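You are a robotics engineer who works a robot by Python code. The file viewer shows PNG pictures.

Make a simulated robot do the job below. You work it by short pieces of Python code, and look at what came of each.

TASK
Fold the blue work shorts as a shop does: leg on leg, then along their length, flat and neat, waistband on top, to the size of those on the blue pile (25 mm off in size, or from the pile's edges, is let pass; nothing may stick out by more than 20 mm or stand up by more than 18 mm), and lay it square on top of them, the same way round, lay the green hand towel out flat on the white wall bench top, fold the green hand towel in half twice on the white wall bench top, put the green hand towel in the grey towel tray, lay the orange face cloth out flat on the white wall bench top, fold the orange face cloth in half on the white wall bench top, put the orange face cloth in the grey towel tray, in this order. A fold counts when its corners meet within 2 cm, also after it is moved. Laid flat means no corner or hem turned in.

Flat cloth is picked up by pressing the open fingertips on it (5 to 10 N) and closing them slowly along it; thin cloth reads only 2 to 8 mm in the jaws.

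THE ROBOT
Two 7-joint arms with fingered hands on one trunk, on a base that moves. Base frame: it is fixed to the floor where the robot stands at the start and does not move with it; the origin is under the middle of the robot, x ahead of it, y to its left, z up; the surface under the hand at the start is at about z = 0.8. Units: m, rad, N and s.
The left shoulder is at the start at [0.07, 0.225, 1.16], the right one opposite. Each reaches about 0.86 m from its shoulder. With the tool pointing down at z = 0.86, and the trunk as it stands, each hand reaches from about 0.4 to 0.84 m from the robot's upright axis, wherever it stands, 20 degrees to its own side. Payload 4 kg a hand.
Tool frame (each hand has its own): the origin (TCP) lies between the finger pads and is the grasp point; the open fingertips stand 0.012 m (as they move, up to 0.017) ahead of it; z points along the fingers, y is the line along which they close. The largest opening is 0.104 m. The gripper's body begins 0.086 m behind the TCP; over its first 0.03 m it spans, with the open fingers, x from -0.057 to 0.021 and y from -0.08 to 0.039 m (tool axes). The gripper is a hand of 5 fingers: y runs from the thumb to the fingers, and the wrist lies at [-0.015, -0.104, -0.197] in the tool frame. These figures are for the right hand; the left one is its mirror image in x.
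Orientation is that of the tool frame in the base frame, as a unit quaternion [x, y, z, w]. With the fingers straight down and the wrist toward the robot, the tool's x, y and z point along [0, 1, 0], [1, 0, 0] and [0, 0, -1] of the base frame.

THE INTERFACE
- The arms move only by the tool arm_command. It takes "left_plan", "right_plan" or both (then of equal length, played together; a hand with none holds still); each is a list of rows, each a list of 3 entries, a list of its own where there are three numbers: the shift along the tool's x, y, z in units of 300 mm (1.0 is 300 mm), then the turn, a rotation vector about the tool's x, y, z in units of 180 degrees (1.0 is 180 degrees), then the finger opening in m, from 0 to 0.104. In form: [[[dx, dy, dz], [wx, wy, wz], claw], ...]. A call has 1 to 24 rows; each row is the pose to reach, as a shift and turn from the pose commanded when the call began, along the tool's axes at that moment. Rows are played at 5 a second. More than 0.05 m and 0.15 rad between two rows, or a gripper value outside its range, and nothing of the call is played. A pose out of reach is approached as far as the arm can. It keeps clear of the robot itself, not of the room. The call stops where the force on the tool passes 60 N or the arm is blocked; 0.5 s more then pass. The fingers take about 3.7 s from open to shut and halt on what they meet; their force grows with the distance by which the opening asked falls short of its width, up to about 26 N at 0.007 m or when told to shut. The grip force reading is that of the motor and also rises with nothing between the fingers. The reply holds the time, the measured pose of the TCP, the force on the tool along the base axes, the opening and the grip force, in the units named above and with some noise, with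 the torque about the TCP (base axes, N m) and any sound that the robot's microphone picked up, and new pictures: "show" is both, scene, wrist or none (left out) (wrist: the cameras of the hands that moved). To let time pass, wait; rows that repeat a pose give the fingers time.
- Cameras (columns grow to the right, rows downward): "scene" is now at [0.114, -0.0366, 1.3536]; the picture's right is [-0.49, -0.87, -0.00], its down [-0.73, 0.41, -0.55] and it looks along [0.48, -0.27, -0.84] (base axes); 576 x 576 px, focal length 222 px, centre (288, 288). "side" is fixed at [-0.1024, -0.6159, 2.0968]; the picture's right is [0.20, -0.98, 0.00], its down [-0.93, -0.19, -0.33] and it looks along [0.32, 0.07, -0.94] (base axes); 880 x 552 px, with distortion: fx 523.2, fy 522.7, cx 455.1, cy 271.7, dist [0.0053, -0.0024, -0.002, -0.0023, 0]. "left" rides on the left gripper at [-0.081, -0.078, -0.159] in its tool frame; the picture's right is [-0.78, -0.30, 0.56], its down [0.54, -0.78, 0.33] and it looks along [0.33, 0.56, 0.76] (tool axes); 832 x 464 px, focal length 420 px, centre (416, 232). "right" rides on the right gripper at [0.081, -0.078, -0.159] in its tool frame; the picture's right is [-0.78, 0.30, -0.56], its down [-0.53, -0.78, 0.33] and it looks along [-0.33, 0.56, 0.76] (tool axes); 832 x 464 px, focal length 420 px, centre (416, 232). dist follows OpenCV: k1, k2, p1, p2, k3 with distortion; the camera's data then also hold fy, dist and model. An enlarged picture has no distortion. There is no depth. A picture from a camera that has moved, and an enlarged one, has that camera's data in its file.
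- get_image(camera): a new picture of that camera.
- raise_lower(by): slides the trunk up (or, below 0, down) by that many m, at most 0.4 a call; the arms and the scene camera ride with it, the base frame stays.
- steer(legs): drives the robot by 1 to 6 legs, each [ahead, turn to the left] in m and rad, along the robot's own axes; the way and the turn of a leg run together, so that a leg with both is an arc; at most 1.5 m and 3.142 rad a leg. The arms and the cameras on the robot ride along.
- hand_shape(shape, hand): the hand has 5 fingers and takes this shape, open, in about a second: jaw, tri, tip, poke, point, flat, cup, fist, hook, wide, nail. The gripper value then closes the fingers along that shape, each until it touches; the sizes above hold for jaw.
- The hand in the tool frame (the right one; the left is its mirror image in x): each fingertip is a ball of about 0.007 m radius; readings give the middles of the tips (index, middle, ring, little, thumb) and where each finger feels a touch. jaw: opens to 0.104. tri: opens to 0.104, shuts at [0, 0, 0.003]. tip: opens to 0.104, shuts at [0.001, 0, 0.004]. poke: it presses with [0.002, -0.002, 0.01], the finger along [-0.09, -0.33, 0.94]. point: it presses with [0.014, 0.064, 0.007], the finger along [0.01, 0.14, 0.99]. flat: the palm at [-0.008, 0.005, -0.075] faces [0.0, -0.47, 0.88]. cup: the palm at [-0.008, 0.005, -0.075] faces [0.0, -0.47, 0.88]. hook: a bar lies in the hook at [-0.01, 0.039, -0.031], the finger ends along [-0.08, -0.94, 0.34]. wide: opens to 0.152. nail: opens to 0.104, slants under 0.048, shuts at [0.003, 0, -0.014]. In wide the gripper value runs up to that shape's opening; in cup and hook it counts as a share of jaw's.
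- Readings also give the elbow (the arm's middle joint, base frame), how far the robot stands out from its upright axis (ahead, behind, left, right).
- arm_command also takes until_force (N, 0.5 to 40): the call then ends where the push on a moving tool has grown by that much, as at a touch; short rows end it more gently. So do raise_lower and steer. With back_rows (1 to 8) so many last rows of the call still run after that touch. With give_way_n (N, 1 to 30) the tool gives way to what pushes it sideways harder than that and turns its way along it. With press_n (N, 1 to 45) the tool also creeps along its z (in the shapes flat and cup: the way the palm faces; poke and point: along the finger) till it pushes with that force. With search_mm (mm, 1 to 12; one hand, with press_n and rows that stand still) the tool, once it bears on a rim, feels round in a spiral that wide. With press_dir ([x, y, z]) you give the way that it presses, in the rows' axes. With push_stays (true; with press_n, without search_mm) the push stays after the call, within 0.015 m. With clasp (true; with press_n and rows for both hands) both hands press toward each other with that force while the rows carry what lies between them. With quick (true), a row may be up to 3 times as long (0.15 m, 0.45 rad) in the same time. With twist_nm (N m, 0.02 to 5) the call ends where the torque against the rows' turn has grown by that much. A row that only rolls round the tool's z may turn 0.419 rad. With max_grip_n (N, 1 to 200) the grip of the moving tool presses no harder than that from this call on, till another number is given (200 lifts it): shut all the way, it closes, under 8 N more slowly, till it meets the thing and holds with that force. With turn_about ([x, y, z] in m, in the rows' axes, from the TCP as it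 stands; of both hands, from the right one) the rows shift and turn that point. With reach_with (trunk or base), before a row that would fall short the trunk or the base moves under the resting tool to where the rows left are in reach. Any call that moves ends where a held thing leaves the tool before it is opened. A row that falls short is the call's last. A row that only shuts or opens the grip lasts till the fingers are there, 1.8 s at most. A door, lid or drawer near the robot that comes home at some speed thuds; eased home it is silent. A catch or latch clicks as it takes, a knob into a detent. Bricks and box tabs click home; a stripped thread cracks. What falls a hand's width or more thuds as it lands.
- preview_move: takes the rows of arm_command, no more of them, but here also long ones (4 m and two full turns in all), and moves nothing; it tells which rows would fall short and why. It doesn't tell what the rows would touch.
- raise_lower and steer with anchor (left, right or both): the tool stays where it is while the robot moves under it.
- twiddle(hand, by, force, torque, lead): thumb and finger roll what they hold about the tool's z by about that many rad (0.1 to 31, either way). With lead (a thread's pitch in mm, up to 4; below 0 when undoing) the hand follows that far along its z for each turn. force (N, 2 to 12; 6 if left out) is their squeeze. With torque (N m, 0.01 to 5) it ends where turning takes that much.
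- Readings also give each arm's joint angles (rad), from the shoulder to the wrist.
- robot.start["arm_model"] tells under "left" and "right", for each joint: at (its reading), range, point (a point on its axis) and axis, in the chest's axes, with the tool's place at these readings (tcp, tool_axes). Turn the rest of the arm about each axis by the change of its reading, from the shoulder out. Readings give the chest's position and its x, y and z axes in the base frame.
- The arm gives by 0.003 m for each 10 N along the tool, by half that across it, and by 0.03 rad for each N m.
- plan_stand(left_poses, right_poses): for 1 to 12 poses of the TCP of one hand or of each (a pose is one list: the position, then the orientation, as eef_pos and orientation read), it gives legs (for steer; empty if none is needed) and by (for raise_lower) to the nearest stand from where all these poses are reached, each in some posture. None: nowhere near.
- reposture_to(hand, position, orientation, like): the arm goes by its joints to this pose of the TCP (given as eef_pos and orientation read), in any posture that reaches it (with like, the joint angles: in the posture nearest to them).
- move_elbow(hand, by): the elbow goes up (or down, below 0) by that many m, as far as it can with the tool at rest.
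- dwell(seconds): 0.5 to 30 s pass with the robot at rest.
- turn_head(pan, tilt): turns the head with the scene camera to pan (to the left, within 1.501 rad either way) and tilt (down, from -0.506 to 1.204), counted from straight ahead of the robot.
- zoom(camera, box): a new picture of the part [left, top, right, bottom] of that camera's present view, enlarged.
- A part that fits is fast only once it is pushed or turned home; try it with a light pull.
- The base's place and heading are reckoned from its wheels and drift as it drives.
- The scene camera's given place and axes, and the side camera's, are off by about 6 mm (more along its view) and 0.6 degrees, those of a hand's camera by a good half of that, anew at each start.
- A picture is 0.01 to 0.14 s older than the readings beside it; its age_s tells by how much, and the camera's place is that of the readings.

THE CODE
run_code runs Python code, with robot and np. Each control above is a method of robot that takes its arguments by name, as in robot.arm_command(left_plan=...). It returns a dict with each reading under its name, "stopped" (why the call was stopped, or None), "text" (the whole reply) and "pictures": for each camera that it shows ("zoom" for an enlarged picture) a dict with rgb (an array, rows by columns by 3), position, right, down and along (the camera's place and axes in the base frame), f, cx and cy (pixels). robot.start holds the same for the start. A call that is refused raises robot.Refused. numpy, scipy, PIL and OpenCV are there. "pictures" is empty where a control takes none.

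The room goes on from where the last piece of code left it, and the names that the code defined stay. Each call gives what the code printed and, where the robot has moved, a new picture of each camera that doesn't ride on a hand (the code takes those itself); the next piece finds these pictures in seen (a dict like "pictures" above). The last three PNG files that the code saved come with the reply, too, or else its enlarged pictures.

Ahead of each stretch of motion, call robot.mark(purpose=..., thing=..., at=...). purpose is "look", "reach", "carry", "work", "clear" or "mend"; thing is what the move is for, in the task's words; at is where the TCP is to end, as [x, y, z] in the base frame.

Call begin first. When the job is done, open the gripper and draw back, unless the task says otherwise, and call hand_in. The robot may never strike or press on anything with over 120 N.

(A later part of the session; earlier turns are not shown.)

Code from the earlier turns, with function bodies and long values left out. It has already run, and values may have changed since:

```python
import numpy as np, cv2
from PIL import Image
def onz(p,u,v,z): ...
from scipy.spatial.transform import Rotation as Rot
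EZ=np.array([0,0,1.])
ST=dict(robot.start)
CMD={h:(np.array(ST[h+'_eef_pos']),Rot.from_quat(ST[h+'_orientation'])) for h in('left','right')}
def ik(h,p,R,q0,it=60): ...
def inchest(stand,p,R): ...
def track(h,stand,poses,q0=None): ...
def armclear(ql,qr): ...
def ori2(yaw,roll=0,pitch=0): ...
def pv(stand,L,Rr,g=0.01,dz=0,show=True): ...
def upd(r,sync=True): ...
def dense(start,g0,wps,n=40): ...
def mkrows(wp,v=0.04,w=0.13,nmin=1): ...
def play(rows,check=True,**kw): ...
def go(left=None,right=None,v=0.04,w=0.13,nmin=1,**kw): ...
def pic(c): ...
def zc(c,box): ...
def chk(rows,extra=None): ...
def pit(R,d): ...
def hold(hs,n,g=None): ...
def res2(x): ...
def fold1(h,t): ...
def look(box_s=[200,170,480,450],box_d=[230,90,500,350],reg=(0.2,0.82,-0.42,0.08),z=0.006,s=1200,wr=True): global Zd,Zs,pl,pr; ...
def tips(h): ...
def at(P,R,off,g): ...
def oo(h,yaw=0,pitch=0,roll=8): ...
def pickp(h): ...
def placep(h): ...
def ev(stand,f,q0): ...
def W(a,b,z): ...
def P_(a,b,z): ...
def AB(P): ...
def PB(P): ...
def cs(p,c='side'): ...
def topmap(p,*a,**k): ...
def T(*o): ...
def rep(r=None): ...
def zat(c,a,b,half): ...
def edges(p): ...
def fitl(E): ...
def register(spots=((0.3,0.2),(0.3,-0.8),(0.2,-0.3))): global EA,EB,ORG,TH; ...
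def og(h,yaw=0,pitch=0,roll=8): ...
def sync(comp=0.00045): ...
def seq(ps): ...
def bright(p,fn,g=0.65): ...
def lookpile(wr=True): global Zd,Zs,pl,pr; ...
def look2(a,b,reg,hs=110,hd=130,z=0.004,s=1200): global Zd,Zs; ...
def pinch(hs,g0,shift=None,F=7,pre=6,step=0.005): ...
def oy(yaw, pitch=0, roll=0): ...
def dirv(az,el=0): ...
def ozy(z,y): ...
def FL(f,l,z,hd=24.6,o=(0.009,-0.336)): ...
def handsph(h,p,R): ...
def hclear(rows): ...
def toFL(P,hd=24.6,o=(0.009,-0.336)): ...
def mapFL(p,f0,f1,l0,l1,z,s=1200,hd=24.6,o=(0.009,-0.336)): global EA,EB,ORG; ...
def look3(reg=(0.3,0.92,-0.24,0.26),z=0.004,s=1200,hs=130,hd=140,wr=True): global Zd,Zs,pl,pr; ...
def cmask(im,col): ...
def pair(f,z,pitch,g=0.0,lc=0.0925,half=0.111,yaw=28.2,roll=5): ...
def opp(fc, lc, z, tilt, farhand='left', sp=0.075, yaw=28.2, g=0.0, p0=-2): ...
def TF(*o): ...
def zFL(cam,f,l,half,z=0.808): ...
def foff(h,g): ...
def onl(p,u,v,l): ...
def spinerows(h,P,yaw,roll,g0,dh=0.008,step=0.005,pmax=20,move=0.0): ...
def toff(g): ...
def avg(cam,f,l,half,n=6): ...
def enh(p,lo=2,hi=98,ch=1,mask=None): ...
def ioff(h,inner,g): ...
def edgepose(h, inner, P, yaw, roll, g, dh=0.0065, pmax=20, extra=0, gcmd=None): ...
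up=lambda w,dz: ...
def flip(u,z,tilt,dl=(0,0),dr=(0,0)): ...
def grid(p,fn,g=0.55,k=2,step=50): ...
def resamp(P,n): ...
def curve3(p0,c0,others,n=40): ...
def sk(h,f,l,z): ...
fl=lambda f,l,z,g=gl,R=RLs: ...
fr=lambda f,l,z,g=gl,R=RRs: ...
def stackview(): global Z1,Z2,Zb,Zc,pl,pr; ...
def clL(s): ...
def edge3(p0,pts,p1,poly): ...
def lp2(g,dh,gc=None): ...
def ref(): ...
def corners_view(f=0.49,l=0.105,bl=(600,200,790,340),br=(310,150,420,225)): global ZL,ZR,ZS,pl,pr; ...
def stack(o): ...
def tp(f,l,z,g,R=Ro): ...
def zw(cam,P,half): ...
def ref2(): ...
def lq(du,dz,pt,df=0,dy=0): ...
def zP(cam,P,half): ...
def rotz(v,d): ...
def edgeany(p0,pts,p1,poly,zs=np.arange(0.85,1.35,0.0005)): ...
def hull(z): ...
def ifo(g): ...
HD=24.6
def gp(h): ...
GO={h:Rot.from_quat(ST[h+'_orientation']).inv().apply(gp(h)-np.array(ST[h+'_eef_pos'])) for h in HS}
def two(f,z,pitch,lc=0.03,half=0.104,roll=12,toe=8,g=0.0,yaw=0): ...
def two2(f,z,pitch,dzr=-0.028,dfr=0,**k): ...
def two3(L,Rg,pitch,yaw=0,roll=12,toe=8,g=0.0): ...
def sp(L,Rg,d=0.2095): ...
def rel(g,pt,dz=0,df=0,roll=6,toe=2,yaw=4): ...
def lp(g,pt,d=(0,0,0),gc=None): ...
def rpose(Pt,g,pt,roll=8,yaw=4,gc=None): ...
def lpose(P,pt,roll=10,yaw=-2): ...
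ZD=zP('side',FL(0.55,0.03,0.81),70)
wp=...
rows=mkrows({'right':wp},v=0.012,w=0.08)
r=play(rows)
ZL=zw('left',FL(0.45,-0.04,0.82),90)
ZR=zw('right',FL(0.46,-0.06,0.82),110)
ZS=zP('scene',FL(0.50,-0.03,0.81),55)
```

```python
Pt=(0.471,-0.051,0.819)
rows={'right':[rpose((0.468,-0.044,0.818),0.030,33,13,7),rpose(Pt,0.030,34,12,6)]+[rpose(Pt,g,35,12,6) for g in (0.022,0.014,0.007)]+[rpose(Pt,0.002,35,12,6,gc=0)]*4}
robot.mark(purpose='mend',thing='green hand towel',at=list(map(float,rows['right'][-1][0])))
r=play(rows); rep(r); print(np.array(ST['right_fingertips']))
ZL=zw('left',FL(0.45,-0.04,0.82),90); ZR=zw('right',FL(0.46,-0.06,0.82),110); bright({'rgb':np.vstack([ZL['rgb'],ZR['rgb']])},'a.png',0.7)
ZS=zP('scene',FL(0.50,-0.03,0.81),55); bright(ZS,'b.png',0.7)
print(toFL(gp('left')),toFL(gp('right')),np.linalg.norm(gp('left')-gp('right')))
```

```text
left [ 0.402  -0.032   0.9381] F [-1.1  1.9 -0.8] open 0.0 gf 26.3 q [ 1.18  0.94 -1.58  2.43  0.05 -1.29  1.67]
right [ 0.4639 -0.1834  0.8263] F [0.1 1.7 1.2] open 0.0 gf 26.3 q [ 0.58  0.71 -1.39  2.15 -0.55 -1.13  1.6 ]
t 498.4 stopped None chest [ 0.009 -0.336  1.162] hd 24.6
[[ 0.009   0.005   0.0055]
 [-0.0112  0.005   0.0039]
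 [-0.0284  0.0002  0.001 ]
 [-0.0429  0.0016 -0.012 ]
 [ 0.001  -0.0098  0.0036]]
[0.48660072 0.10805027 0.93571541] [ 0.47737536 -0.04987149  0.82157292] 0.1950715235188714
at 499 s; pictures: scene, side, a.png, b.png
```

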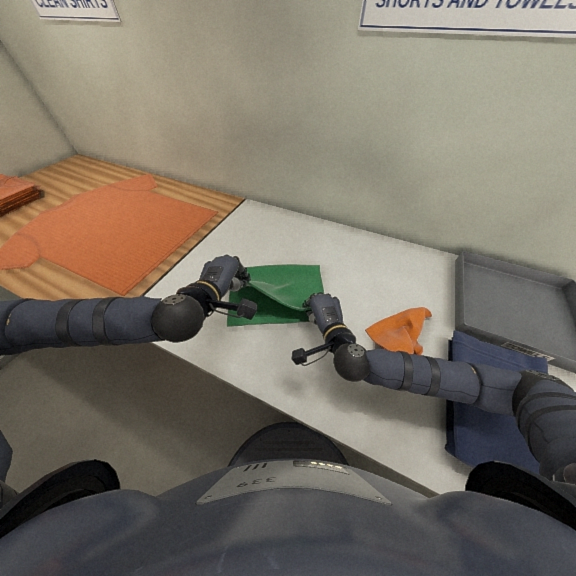

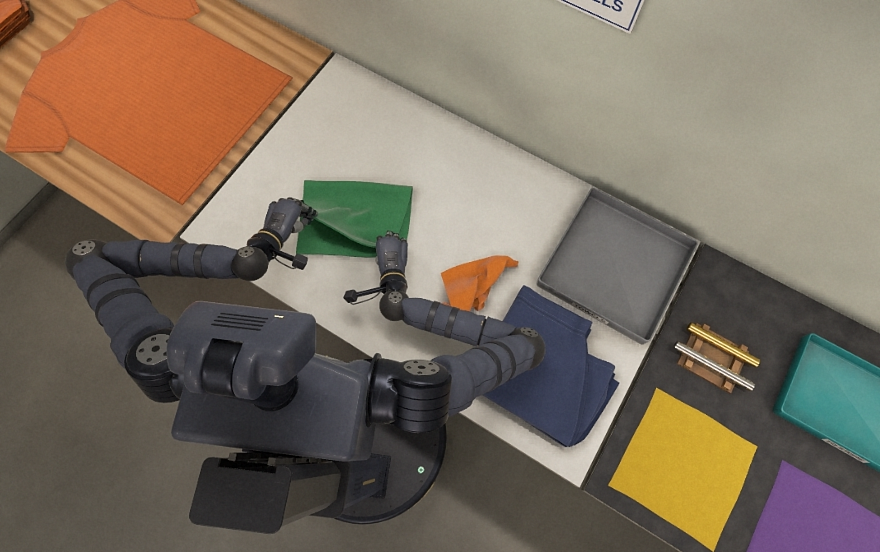

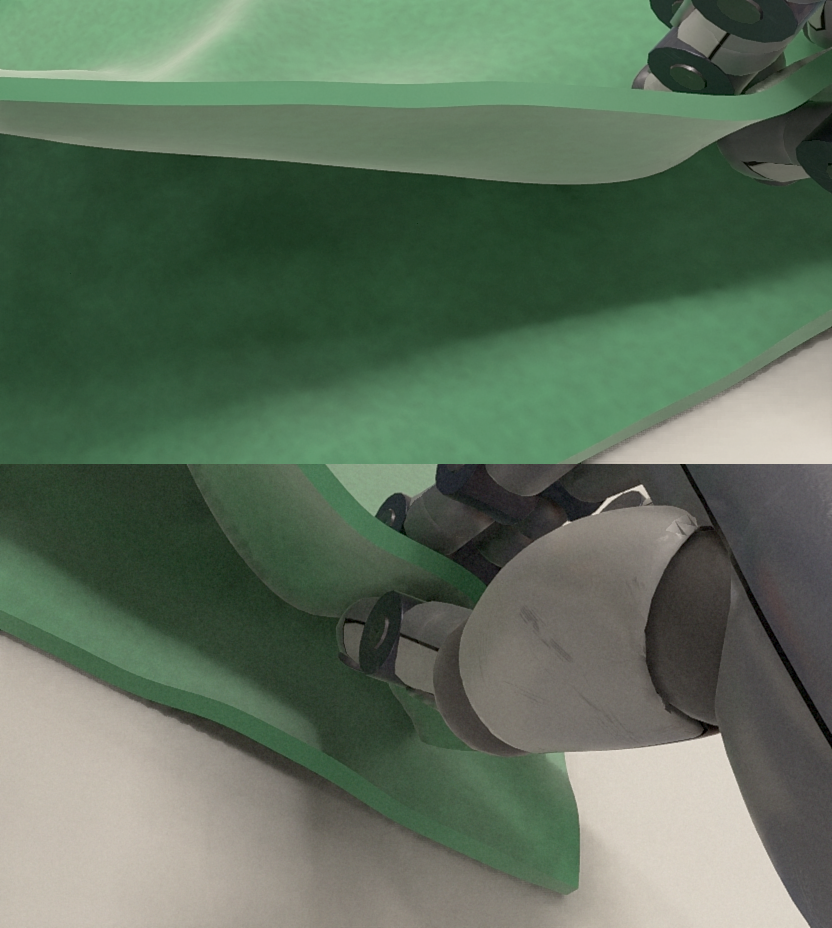

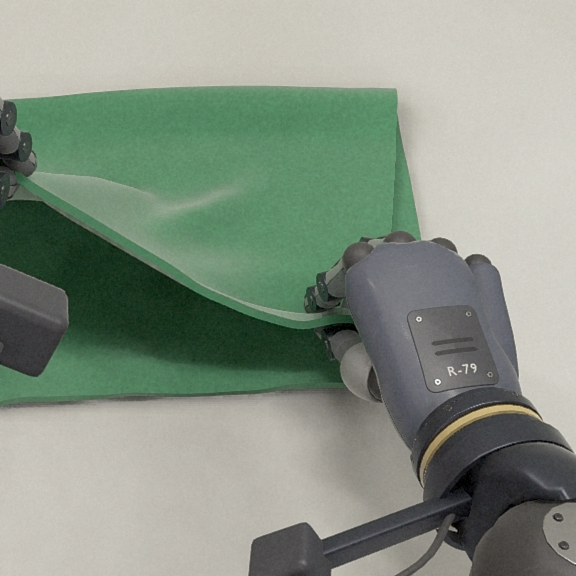

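```python
sync(); GO['right']=np.array([0.0,-0.0025,0.004])
def sp(L,Rg,d=0.198,lc0=0.026):
    L=np.array(L);Rg=np.array(Rg); dl=np.sqrt(d**2-(L[0]-Rg[0])**2-(L[1]-Rg[1])**2); lc=lc0+(L[0]-0.44)*0.04
    return (L[0],lc+dl/2,L[1]),(Rg[0],lc-dl/2,Rg[1])
P=[((0.492,0.955),(0.495,0.895),29,4),((0.515,0.995),(0.535,0.968),25,4),((0.59,1.04),(0.61,1.018),19,3),((0.68,1.048),(0.692,1.027),14,2),((0.7345,1.0195),(0.736,0.9995),12,1)]
ps=[two3(*sp(l,r_),pt,yw,roll=12,toe=7) for l,r_,pt,yw in P]
rows=mkrows(seq(ps),v=0.028,w=0.08); print(len(rows['left']),hclear(rows).min())
robot.mark(purpose='mend',thing='green hand towel',at=list(map(float,ps[-1]['right'][0])))
r=play(rows); rep(r)
ZS=zP('scene',FL(0.55,0.03,0.81),85); ZD=zP('side',FL(0.55,0.03,0.81),70); bright({'rgb':np.hstack([ZS['rgb'][:548],ZD['rgb']])},'a.png',0.7)
ZS2=zP('scene',FL(0.73,0.04,0.99),60); bright(ZS2,'b.png',0.6)
pl=pic('left'); pr=pic('right'); bright({'rgb':np.vstack([pl['rgb'],pr['rgb']])},'c.png',0.7)
print(toFL(gp('left')),toFL(gp('right')))
```

```text
15 0.076
left [0.6177 0.0966 1.0219] F [ 0.5  0.4 -0.8] open 0.0 gf 26.2 q [ 1.56  0.6  -1.46  1.34  1.11 -0.89  0.8 ]
right [ 0.7048 -0.0842  1.0045] F [-2.3  0.8  0.5] open 0.0 gf 26.3 q [ 1.36  0.39 -1.17  1.26  0.87 -1.03  0.76]
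t 502.8 stopped None chest [ 0.01  -0.335  1.158] hd 24.6
[0.73464606 0.13509279 1.01929248] [ 0.73681486 -0.06036255  1.00097744]
at 504 s; pictures: scene, side, a.png, b.png, c.png
```

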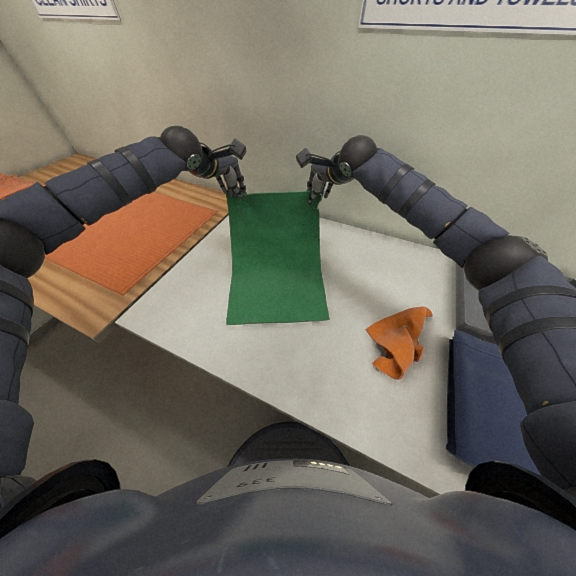

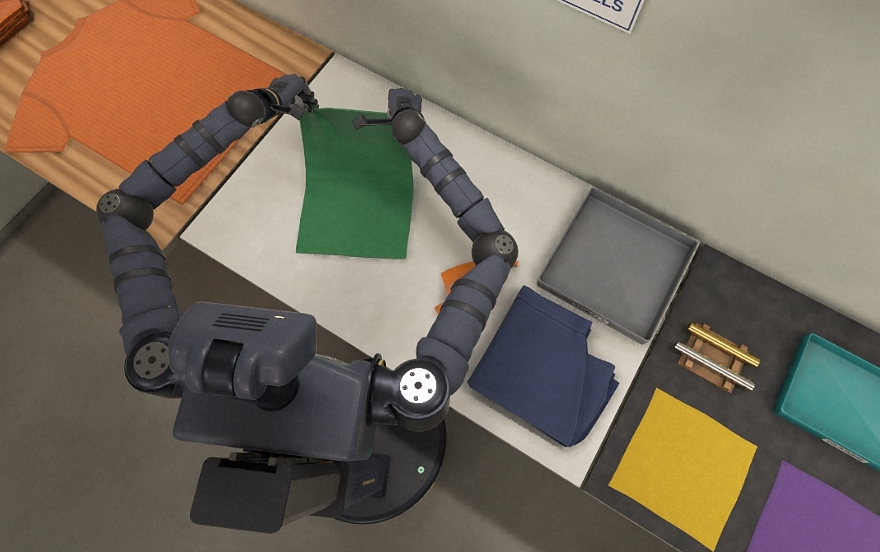

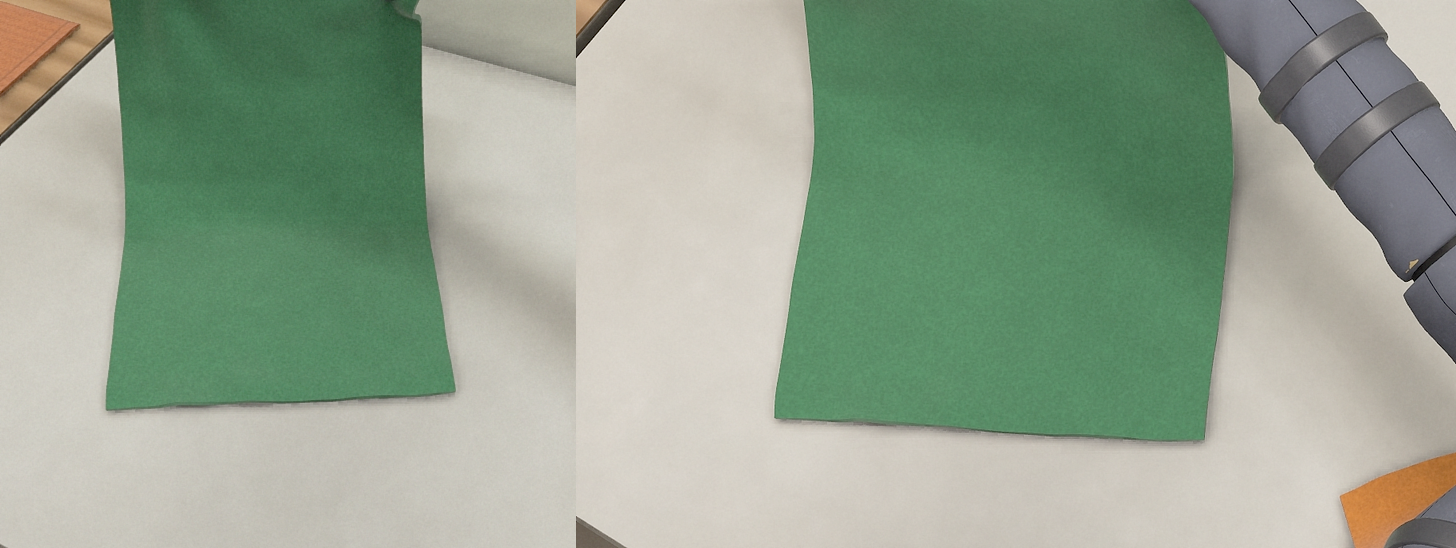

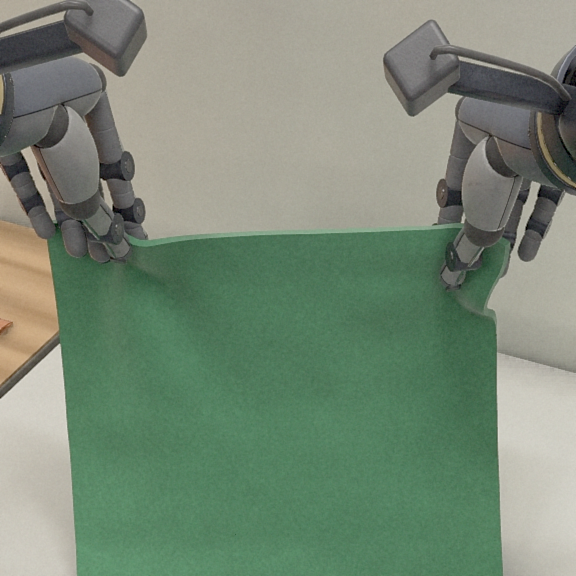

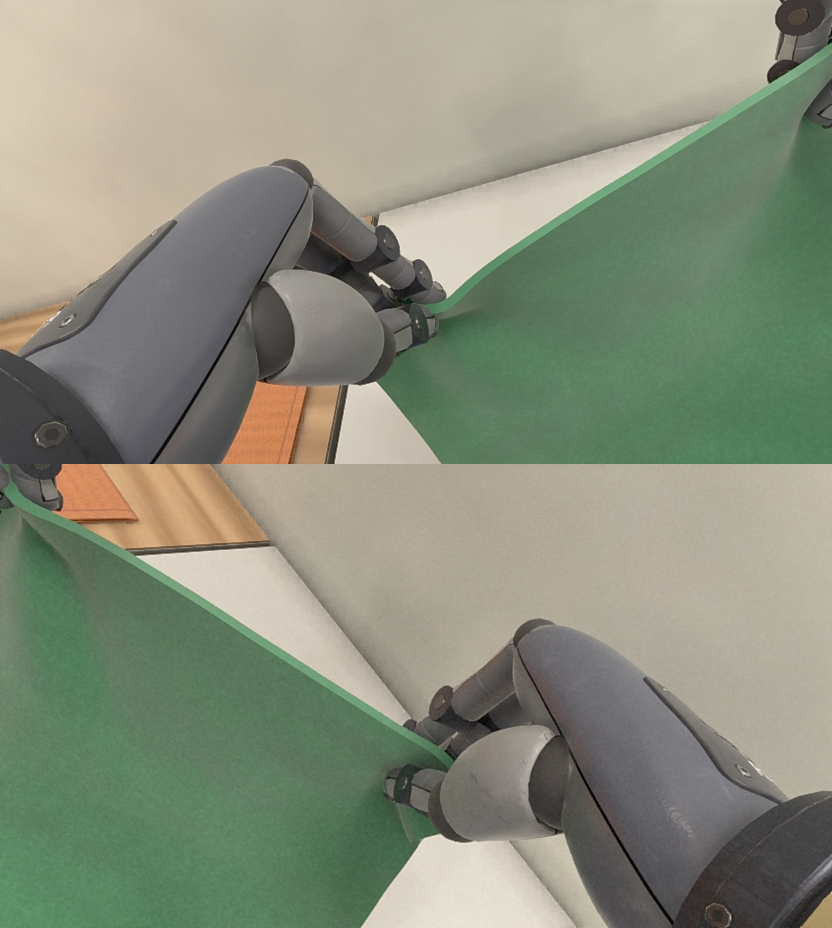

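```python
cl=(toFL(onz(ZS,107,409,0.805))+toFL(onz(ZD,199,418,0.805)))/2; cr=(toFL(onz(ZS,455,391,0.805))+toFL(onz(ZD,629,440,0.805)))/2; print(cl,cr,np.linalg.norm(cl-cr))
v=(cl-cr)/np.linalg.norm(cl-cr); u=np.array([v[1],-v[0],0]); print('yaw',np.degrees(np.arctan2(u[1],u[0])))
def LR(sl,zl,sr,zr,ml=0.0525,mr=0.0445):
    a=cl+u*sl-v*ml; b=cr+u*sr+v*mr; return (a[0],a[1],zl),(b[0],b[1],zr)
# distances from the hem, as in the second pass (left 0.2315,0.1315,0.059,0.026)
P=[(0.2315,1.0045,0.2305,0.9835,16),(0.1315,0.9645,0.1425,0.947,24),(0.059,0.896,0.075,0.885,33),(0.026,0.842,0.046,0.842,38)]
ps=[two3(*LR(*p[:4]),p[4],4,roll=10,toe=6) for p in P]
for p in P: a,b=LR(*p[:4]); print(np.round(a,3),np.round(b,3),np.linalg.norm(np.subtract(a,b)).round(4))
rows=mkrows(seq(ps),v=0.025,w=0.08); print(len(rows['left']),hclear(rows).min())
robot.mark(purpose='work',thing='green hand towel',at=list(map(float,ps[-1]['right'][0])))
r=play(rows); rep(r)
def lookfold():
    global ZL,ZR,ZS,ZD
    ZL=zw('left',FL(0.45,0.14,0.82),130); ZR=zw('right',FL(0.47,-0.09,0.82),130); bright({'rgb':np.vstack([ZL['rgb'],ZR['rgb']])},'a.png',0.7)
    ZS=zP('scene',FL(0.55,0.03,0.81),85); bright(ZS,'b.png',0.7)
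    ZD=zP('side',FL(0.55,0.03,0.81),70); Image.fromarray(mapFL(ZD,0.40,0.72,-0.16,0.22,0.812,2400)).save('c.png')
lookfold()
```

```text
[0.42942254 0.17652143 0.805     ] [ 0.4474435  -0.11368717  0.805     ] 0.2907675809182048
yaw 3.553310684321825
[0.664 0.138 1.004] [ 0.675 -0.055  0.984] 0.1949
[0.564 0.132 0.964] [ 0.587 -0.06   0.947] 0.1949
[0.492 0.128 0.896] [ 0.52  -0.065  0.885] 0.1947
[0.459 0.126 0.842] [ 0.491 -0.066  0.842] 0.1948
14 0.057
left [ 0.3686 -0.0289  0.8441] F [0.2 0.9 0.7] open 0.0 gf 26.0 q [ 0.86  0.91 -1.77  2.3  -0.63 -1.35  1.82]
right [ 0.4819 -0.1925  0.847 ] F [-1.6  1.2  2.5] open 0.0 gf 27.0 q [ 0.63  0.77 -1.39  2.18 -0.55 -1.09  1.55]
t 506.9 stopped None chest [ 0.009 -0.336  1.162] hd 24.6
at 507 s; pictures: scene, side, a.png, b.png, c.png
```

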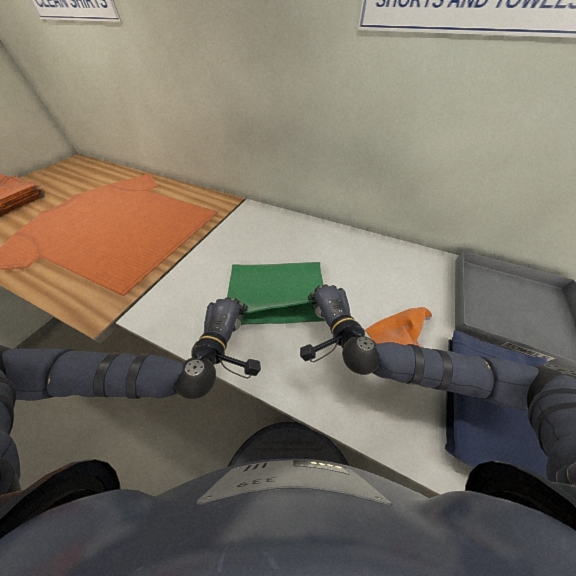

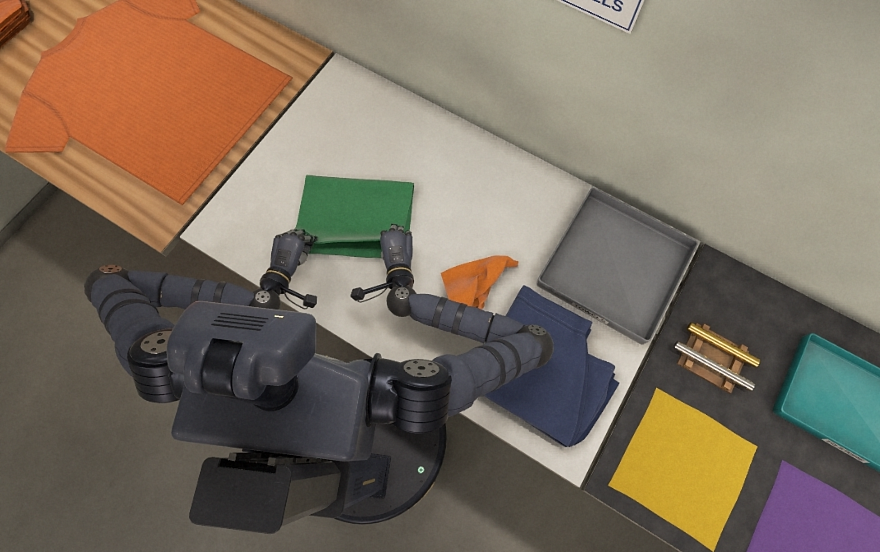

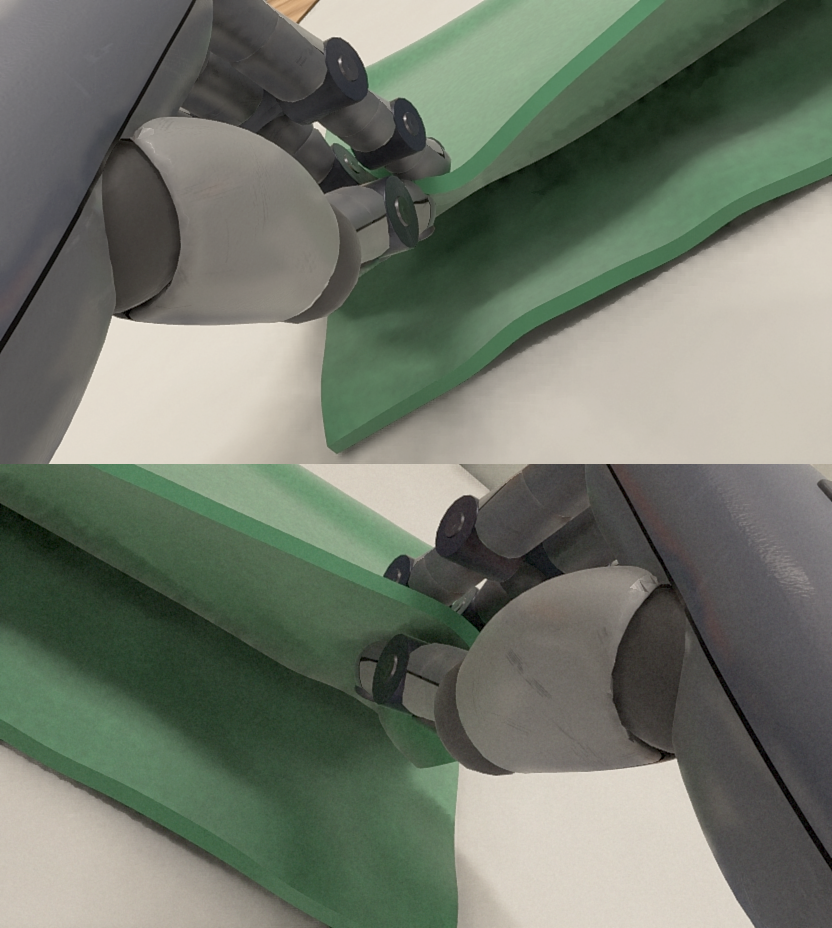

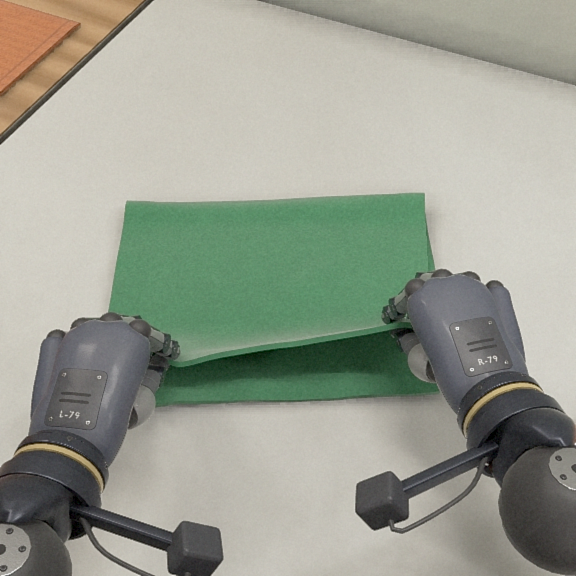

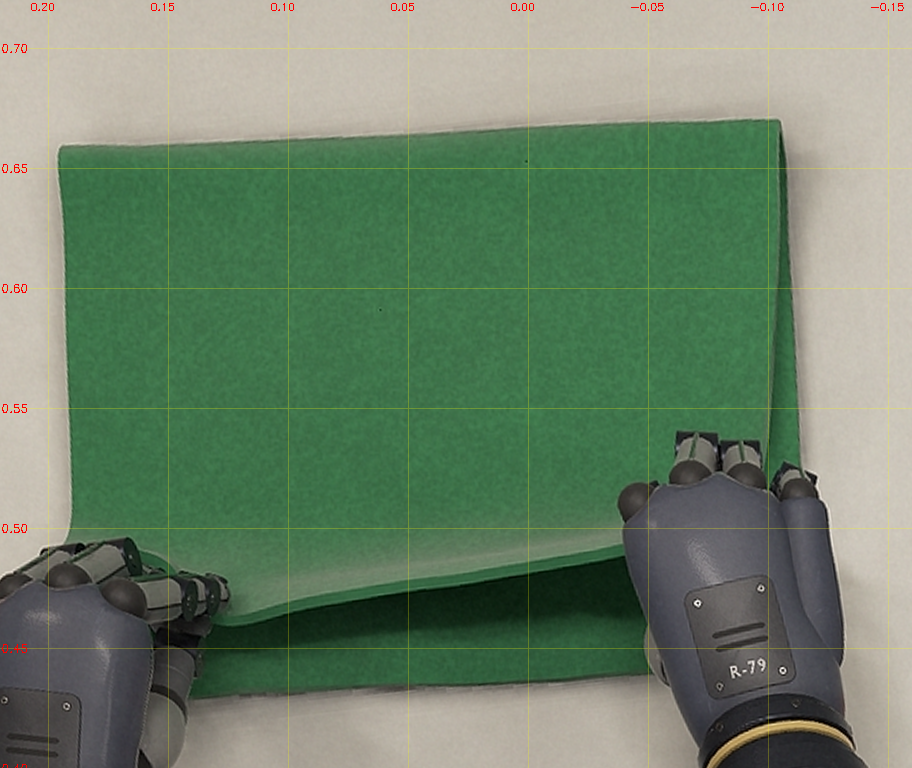

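```python
ml,mr=0.0595,0.0335
P=[(0.026,0.91,0.046,0.905,32),(0.076,0.988,0.09,0.974,26),(0.16,1.04,0.168,1.019,19),(0.25,1.048,0.25,1.027,14),(0.3045,1.0215,0.302,0.998,12)]
ps=[two3(*LR(*p[:4],ml,mr),p[4],4,roll=11,toe=7) for p in P]
rows=mkrows(seq(ps),v=0.028,w=0.08); print(len(rows['left']),hclear(rows).min())
robot.mark(purpose='mend',thing='green hand towel',at=list(map(float,ps[-1]['right'][0])))
r=play(rows)
ZS2=zP('scene',FL(0.60,0.04,0.88),110); bright(ZS2,'d.png',0.6)
P=[(0.2295,1.0065,0.232,0.982,16),(0.1295,0.9665,0.144,0.9455,24),(0.058,0.897,0.076,0.884,33),(0.026,0.842,0.047,0.842,38)]
ps=[two3(*LR(*p[:4],ml,mr),p[4],4,roll=10,toe=6) for p in P]
print(np.linalg.norm(np.subtract(*LR(*P[0][:4],ml,mr))))
rows=mkrows(seq(ps),v=0.025,w=0.08)
robot.mark(purpose='work',thing='green hand towel',at=list(map(float,ps[-1]['right'][0])))
r=play(rows); rep(r); lookfold()
```

```text
15 0.064
0.1992950477614501
left [ 0.372  -0.0351  0.8433] F [-0.  -0.4  1.3] open 0.0 gf 26.2 q [ 0.82  0.89 -1.73  2.29 -0.64 -1.35  1.8 ]
right [ 0.4873 -0.2019  0.8465] F [-1.8  1.6  2.2] open 0.0 gf 26.3 q [ 0.6   0.8  -1.35  2.18 -0.55 -1.05  1.54]
t 514.5 stopped None chest [ 0.01  -0.336  1.163] hd 24.6
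at 515 s; pictures: scene, side, a.png, b.png, c.png
```

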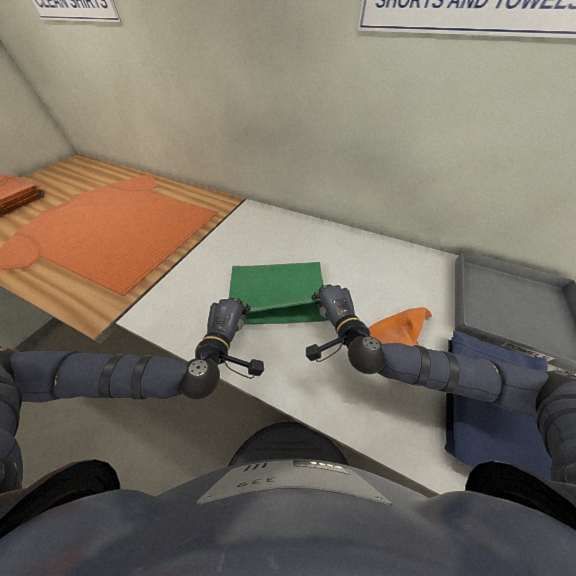

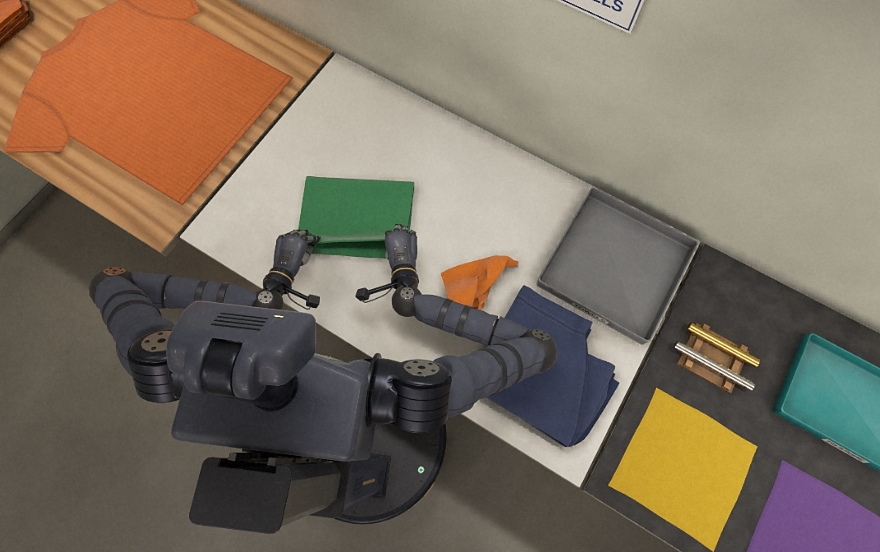

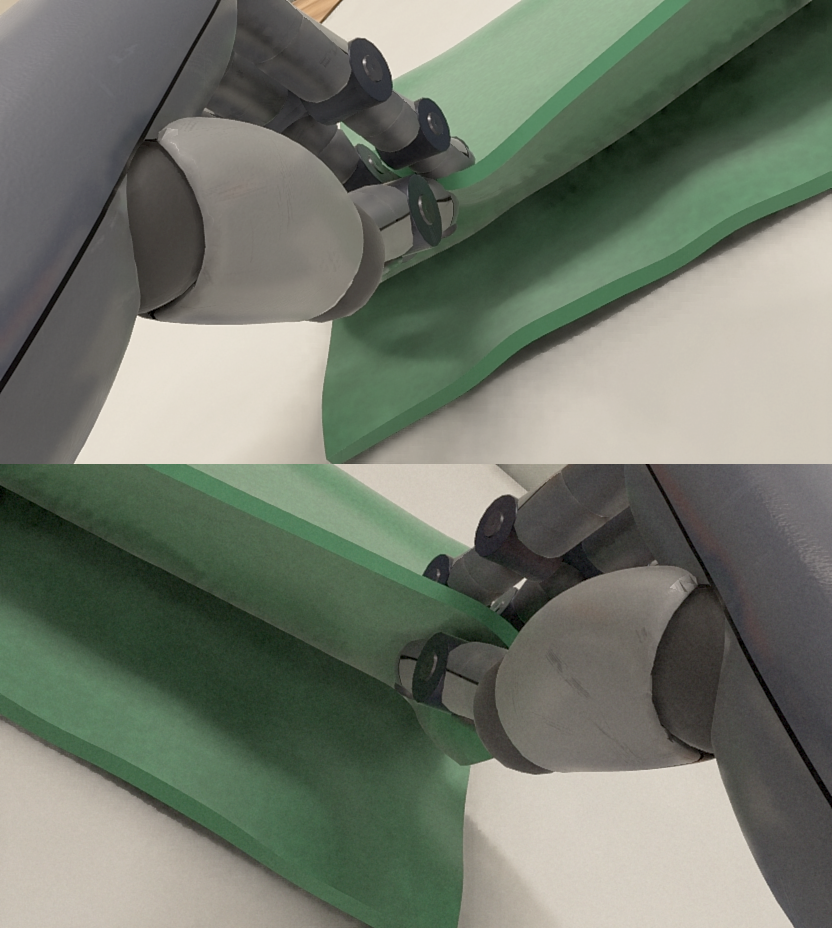

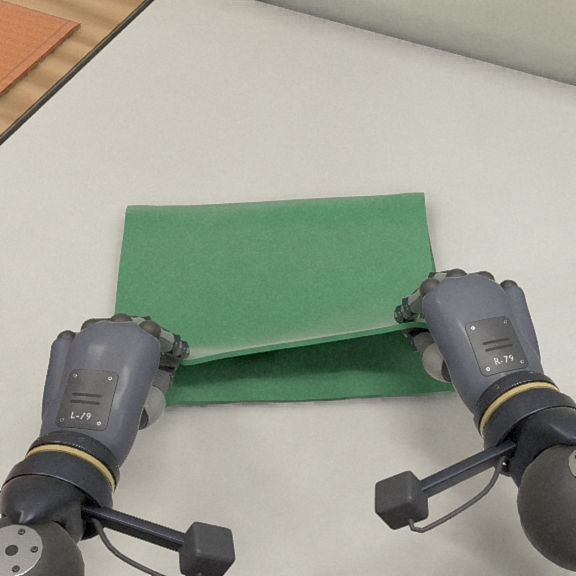

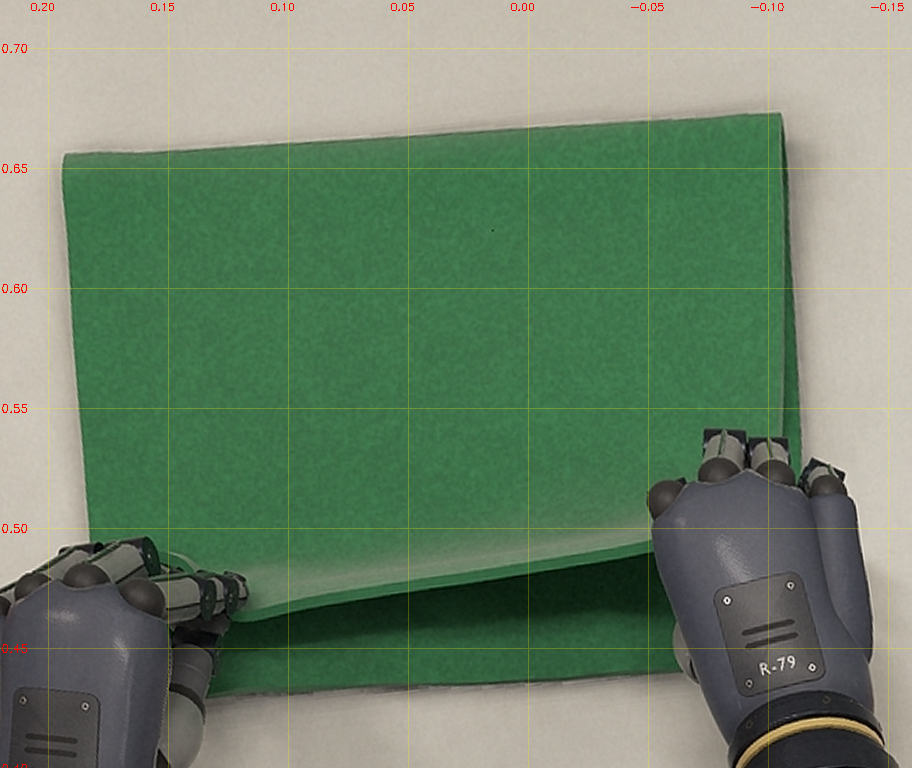

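```python
w=two3(*LR(0.015,0.827,0.037,0.826,ml,mr-0.002),38,4,roll=7,toe=3)
robot.mark(purpose='work',thing='green hand towel',at=list(map(float,w['right'][0])))
r=play(mkrows(seq([w]),v=0.008,w=0.06))
ub=dirv(HD+4); e=dirv(HD+94)
RL=lambda pt:Rot.from_rotvec(-e*np.radians(pt))*oy(HD+1,0,-7)
RR=lambda pt:Rot.from_rotvec(-e*np.radians(pt))*oy(HD+7,0,7)
PfL=CMD['left'][0]+CMD['left'][1].apply(foff('left',0)); PtR=CMD['right'][0]+CMD['right'][1].apply(toff(0))
def rr(gl,ptl,bl,zl,gr,ptr,br,zr): return {'left':at(PfL-ub*bl+EZ*zl,RL(ptl),foff('left',gl),gl),'right':at(PtR-ub*br+EZ*zr,RR(ptr),toff(gr),gr)}
ps=[rr(0.007,33,0,0,0.007,38,0,0),rr(0.014,27,0,0,0.014,38,0,-0.001),rr(0.020,23,0,0,0.022,38,0.002,-0.003),rr(0.022,21,0.004,0,0.029,37,0.010,-0.004),rr(0.022,21,0.011,0.001,0.035,35,0.022,-0.004),rr(0.022,21,0.019,0.002,0.04,32,0.036,-0.004),rr(0.022,21,0.028,0.004,0.045,28,0.050,0.0),rr(0.022,21,0.033,0.010,0.05,24,0.056,0.010)]
robot.mark(purpose='clear',thing='green hand towel',at=list(map(float,ps[-1]['right'][0])))
r=play(seq(ps)); rep(r); lookfold()
```

```text
left [ 0.3241 -0.0599  0.8375] F [ 1.1  1.3 -0.3] open 0.0232 gf 0.1 q [ 0.83  0.86 -1.67  2.46 -0.26 -1.54  1.7 ]
right [ 0.4518 -0.2229  0.8497] F [-0.8  0.2  0. ] open 0.0483 gf 0.2 q [ 0.62  0.78 -1.31  2.34 -0.22 -1.31  1.39]
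t 517.7 stopped None chest [ 0.01  -0.336  1.162] hd 24.6
at 518 s; pictures: scene, side, a.png, b.png, c.png
```

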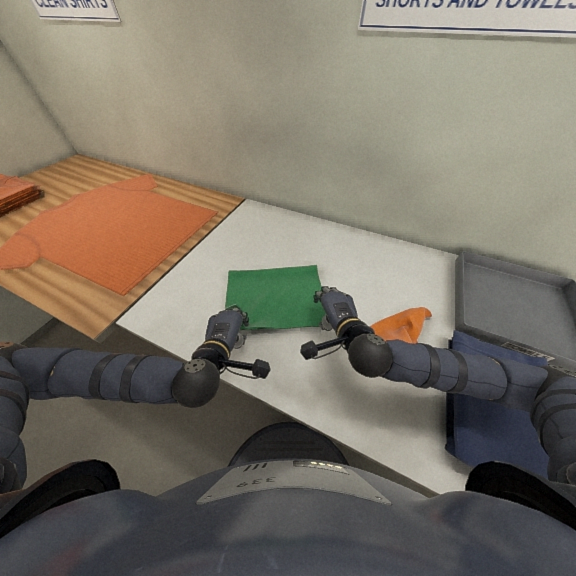

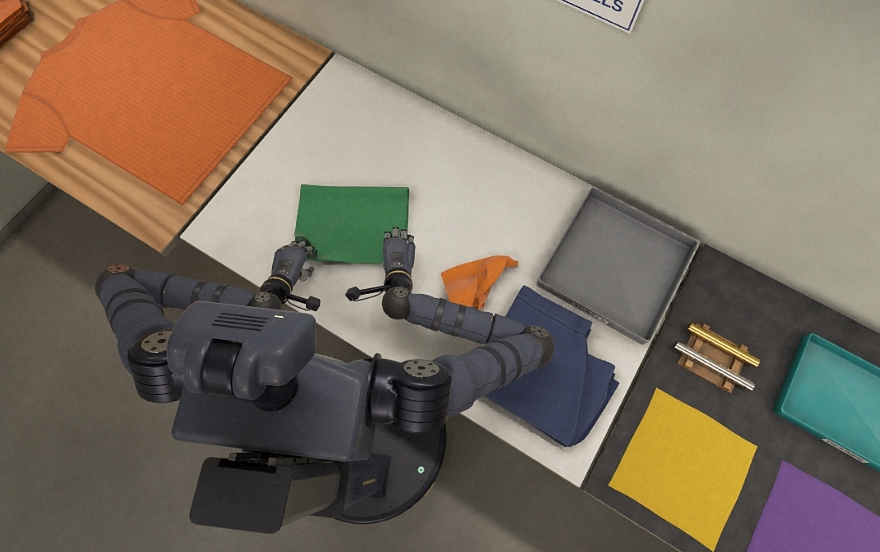

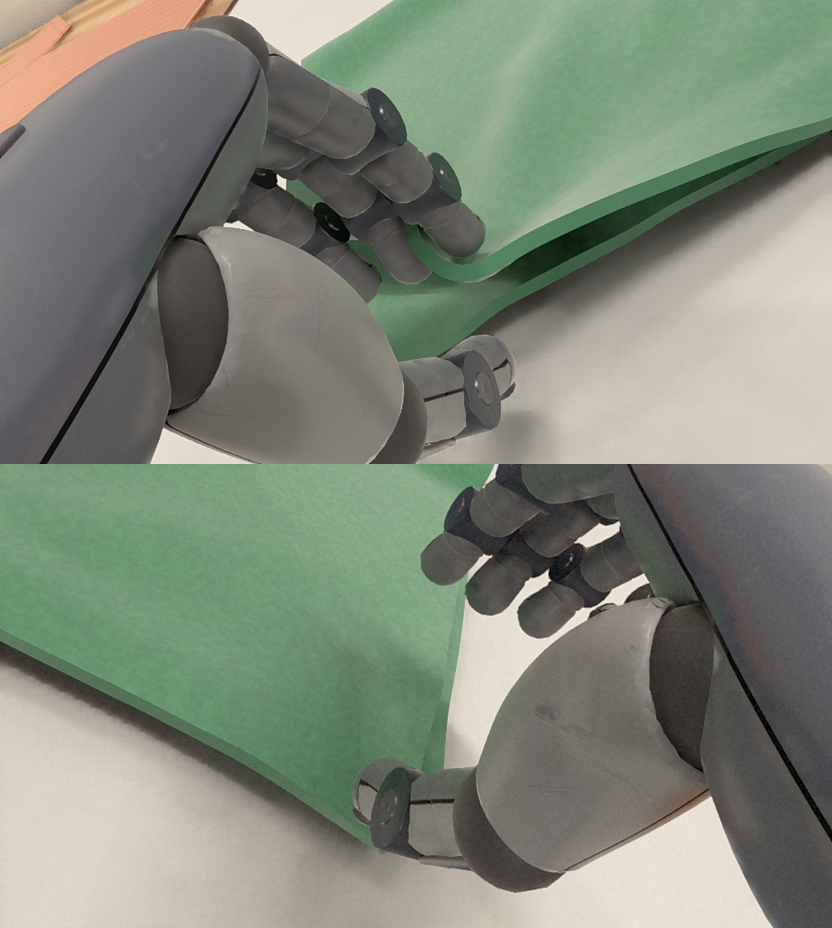

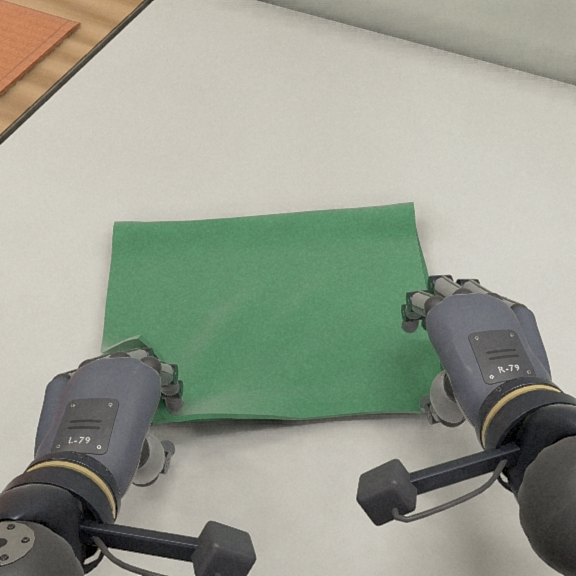

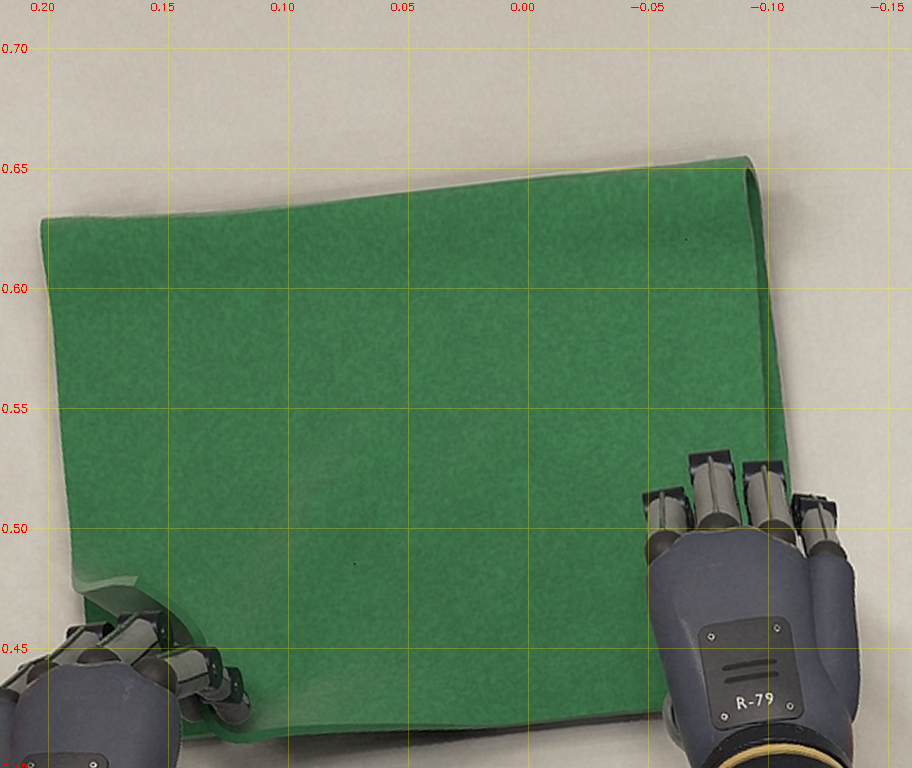

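```python
robot.mark(purpose='mend',thing='green hand towel',at=list(map(float,CMD['left'][0])))
r=robot.hand_shape(shape='point',hand='left'); upd(r,False); rep(r); print(np.array([toFL(t) for t in tips('left')]).round(3)); lookfold()
```

```text
left [ 0.3241 -0.0601  0.8374] F [ 0.8  1.4 -0.2] open 0.0 gf 0.1 q [ 0.83  0.86 -1.67  2.46 -0.26 -1.54  1.7 ]
right [ 0.4519 -0.223   0.8496] F [-0.8  0.2 -0.1] open 0.0486 gf 0.0 q [ 0.62  0.78 -1.31  2.34 -0.22 -1.31  1.39]
t 519.5 stopped None chest [ 0.009 -0.336  1.162] hd 24.6
[[0.458 0.108 0.858]
 [0.375 0.135 0.884]
 [0.372 0.15  0.886]
 [0.37  0.163 0.886]
 [0.422 0.104 0.876]]
at 520 s; pictures: scene, side, a.png, b.png, c.png
```

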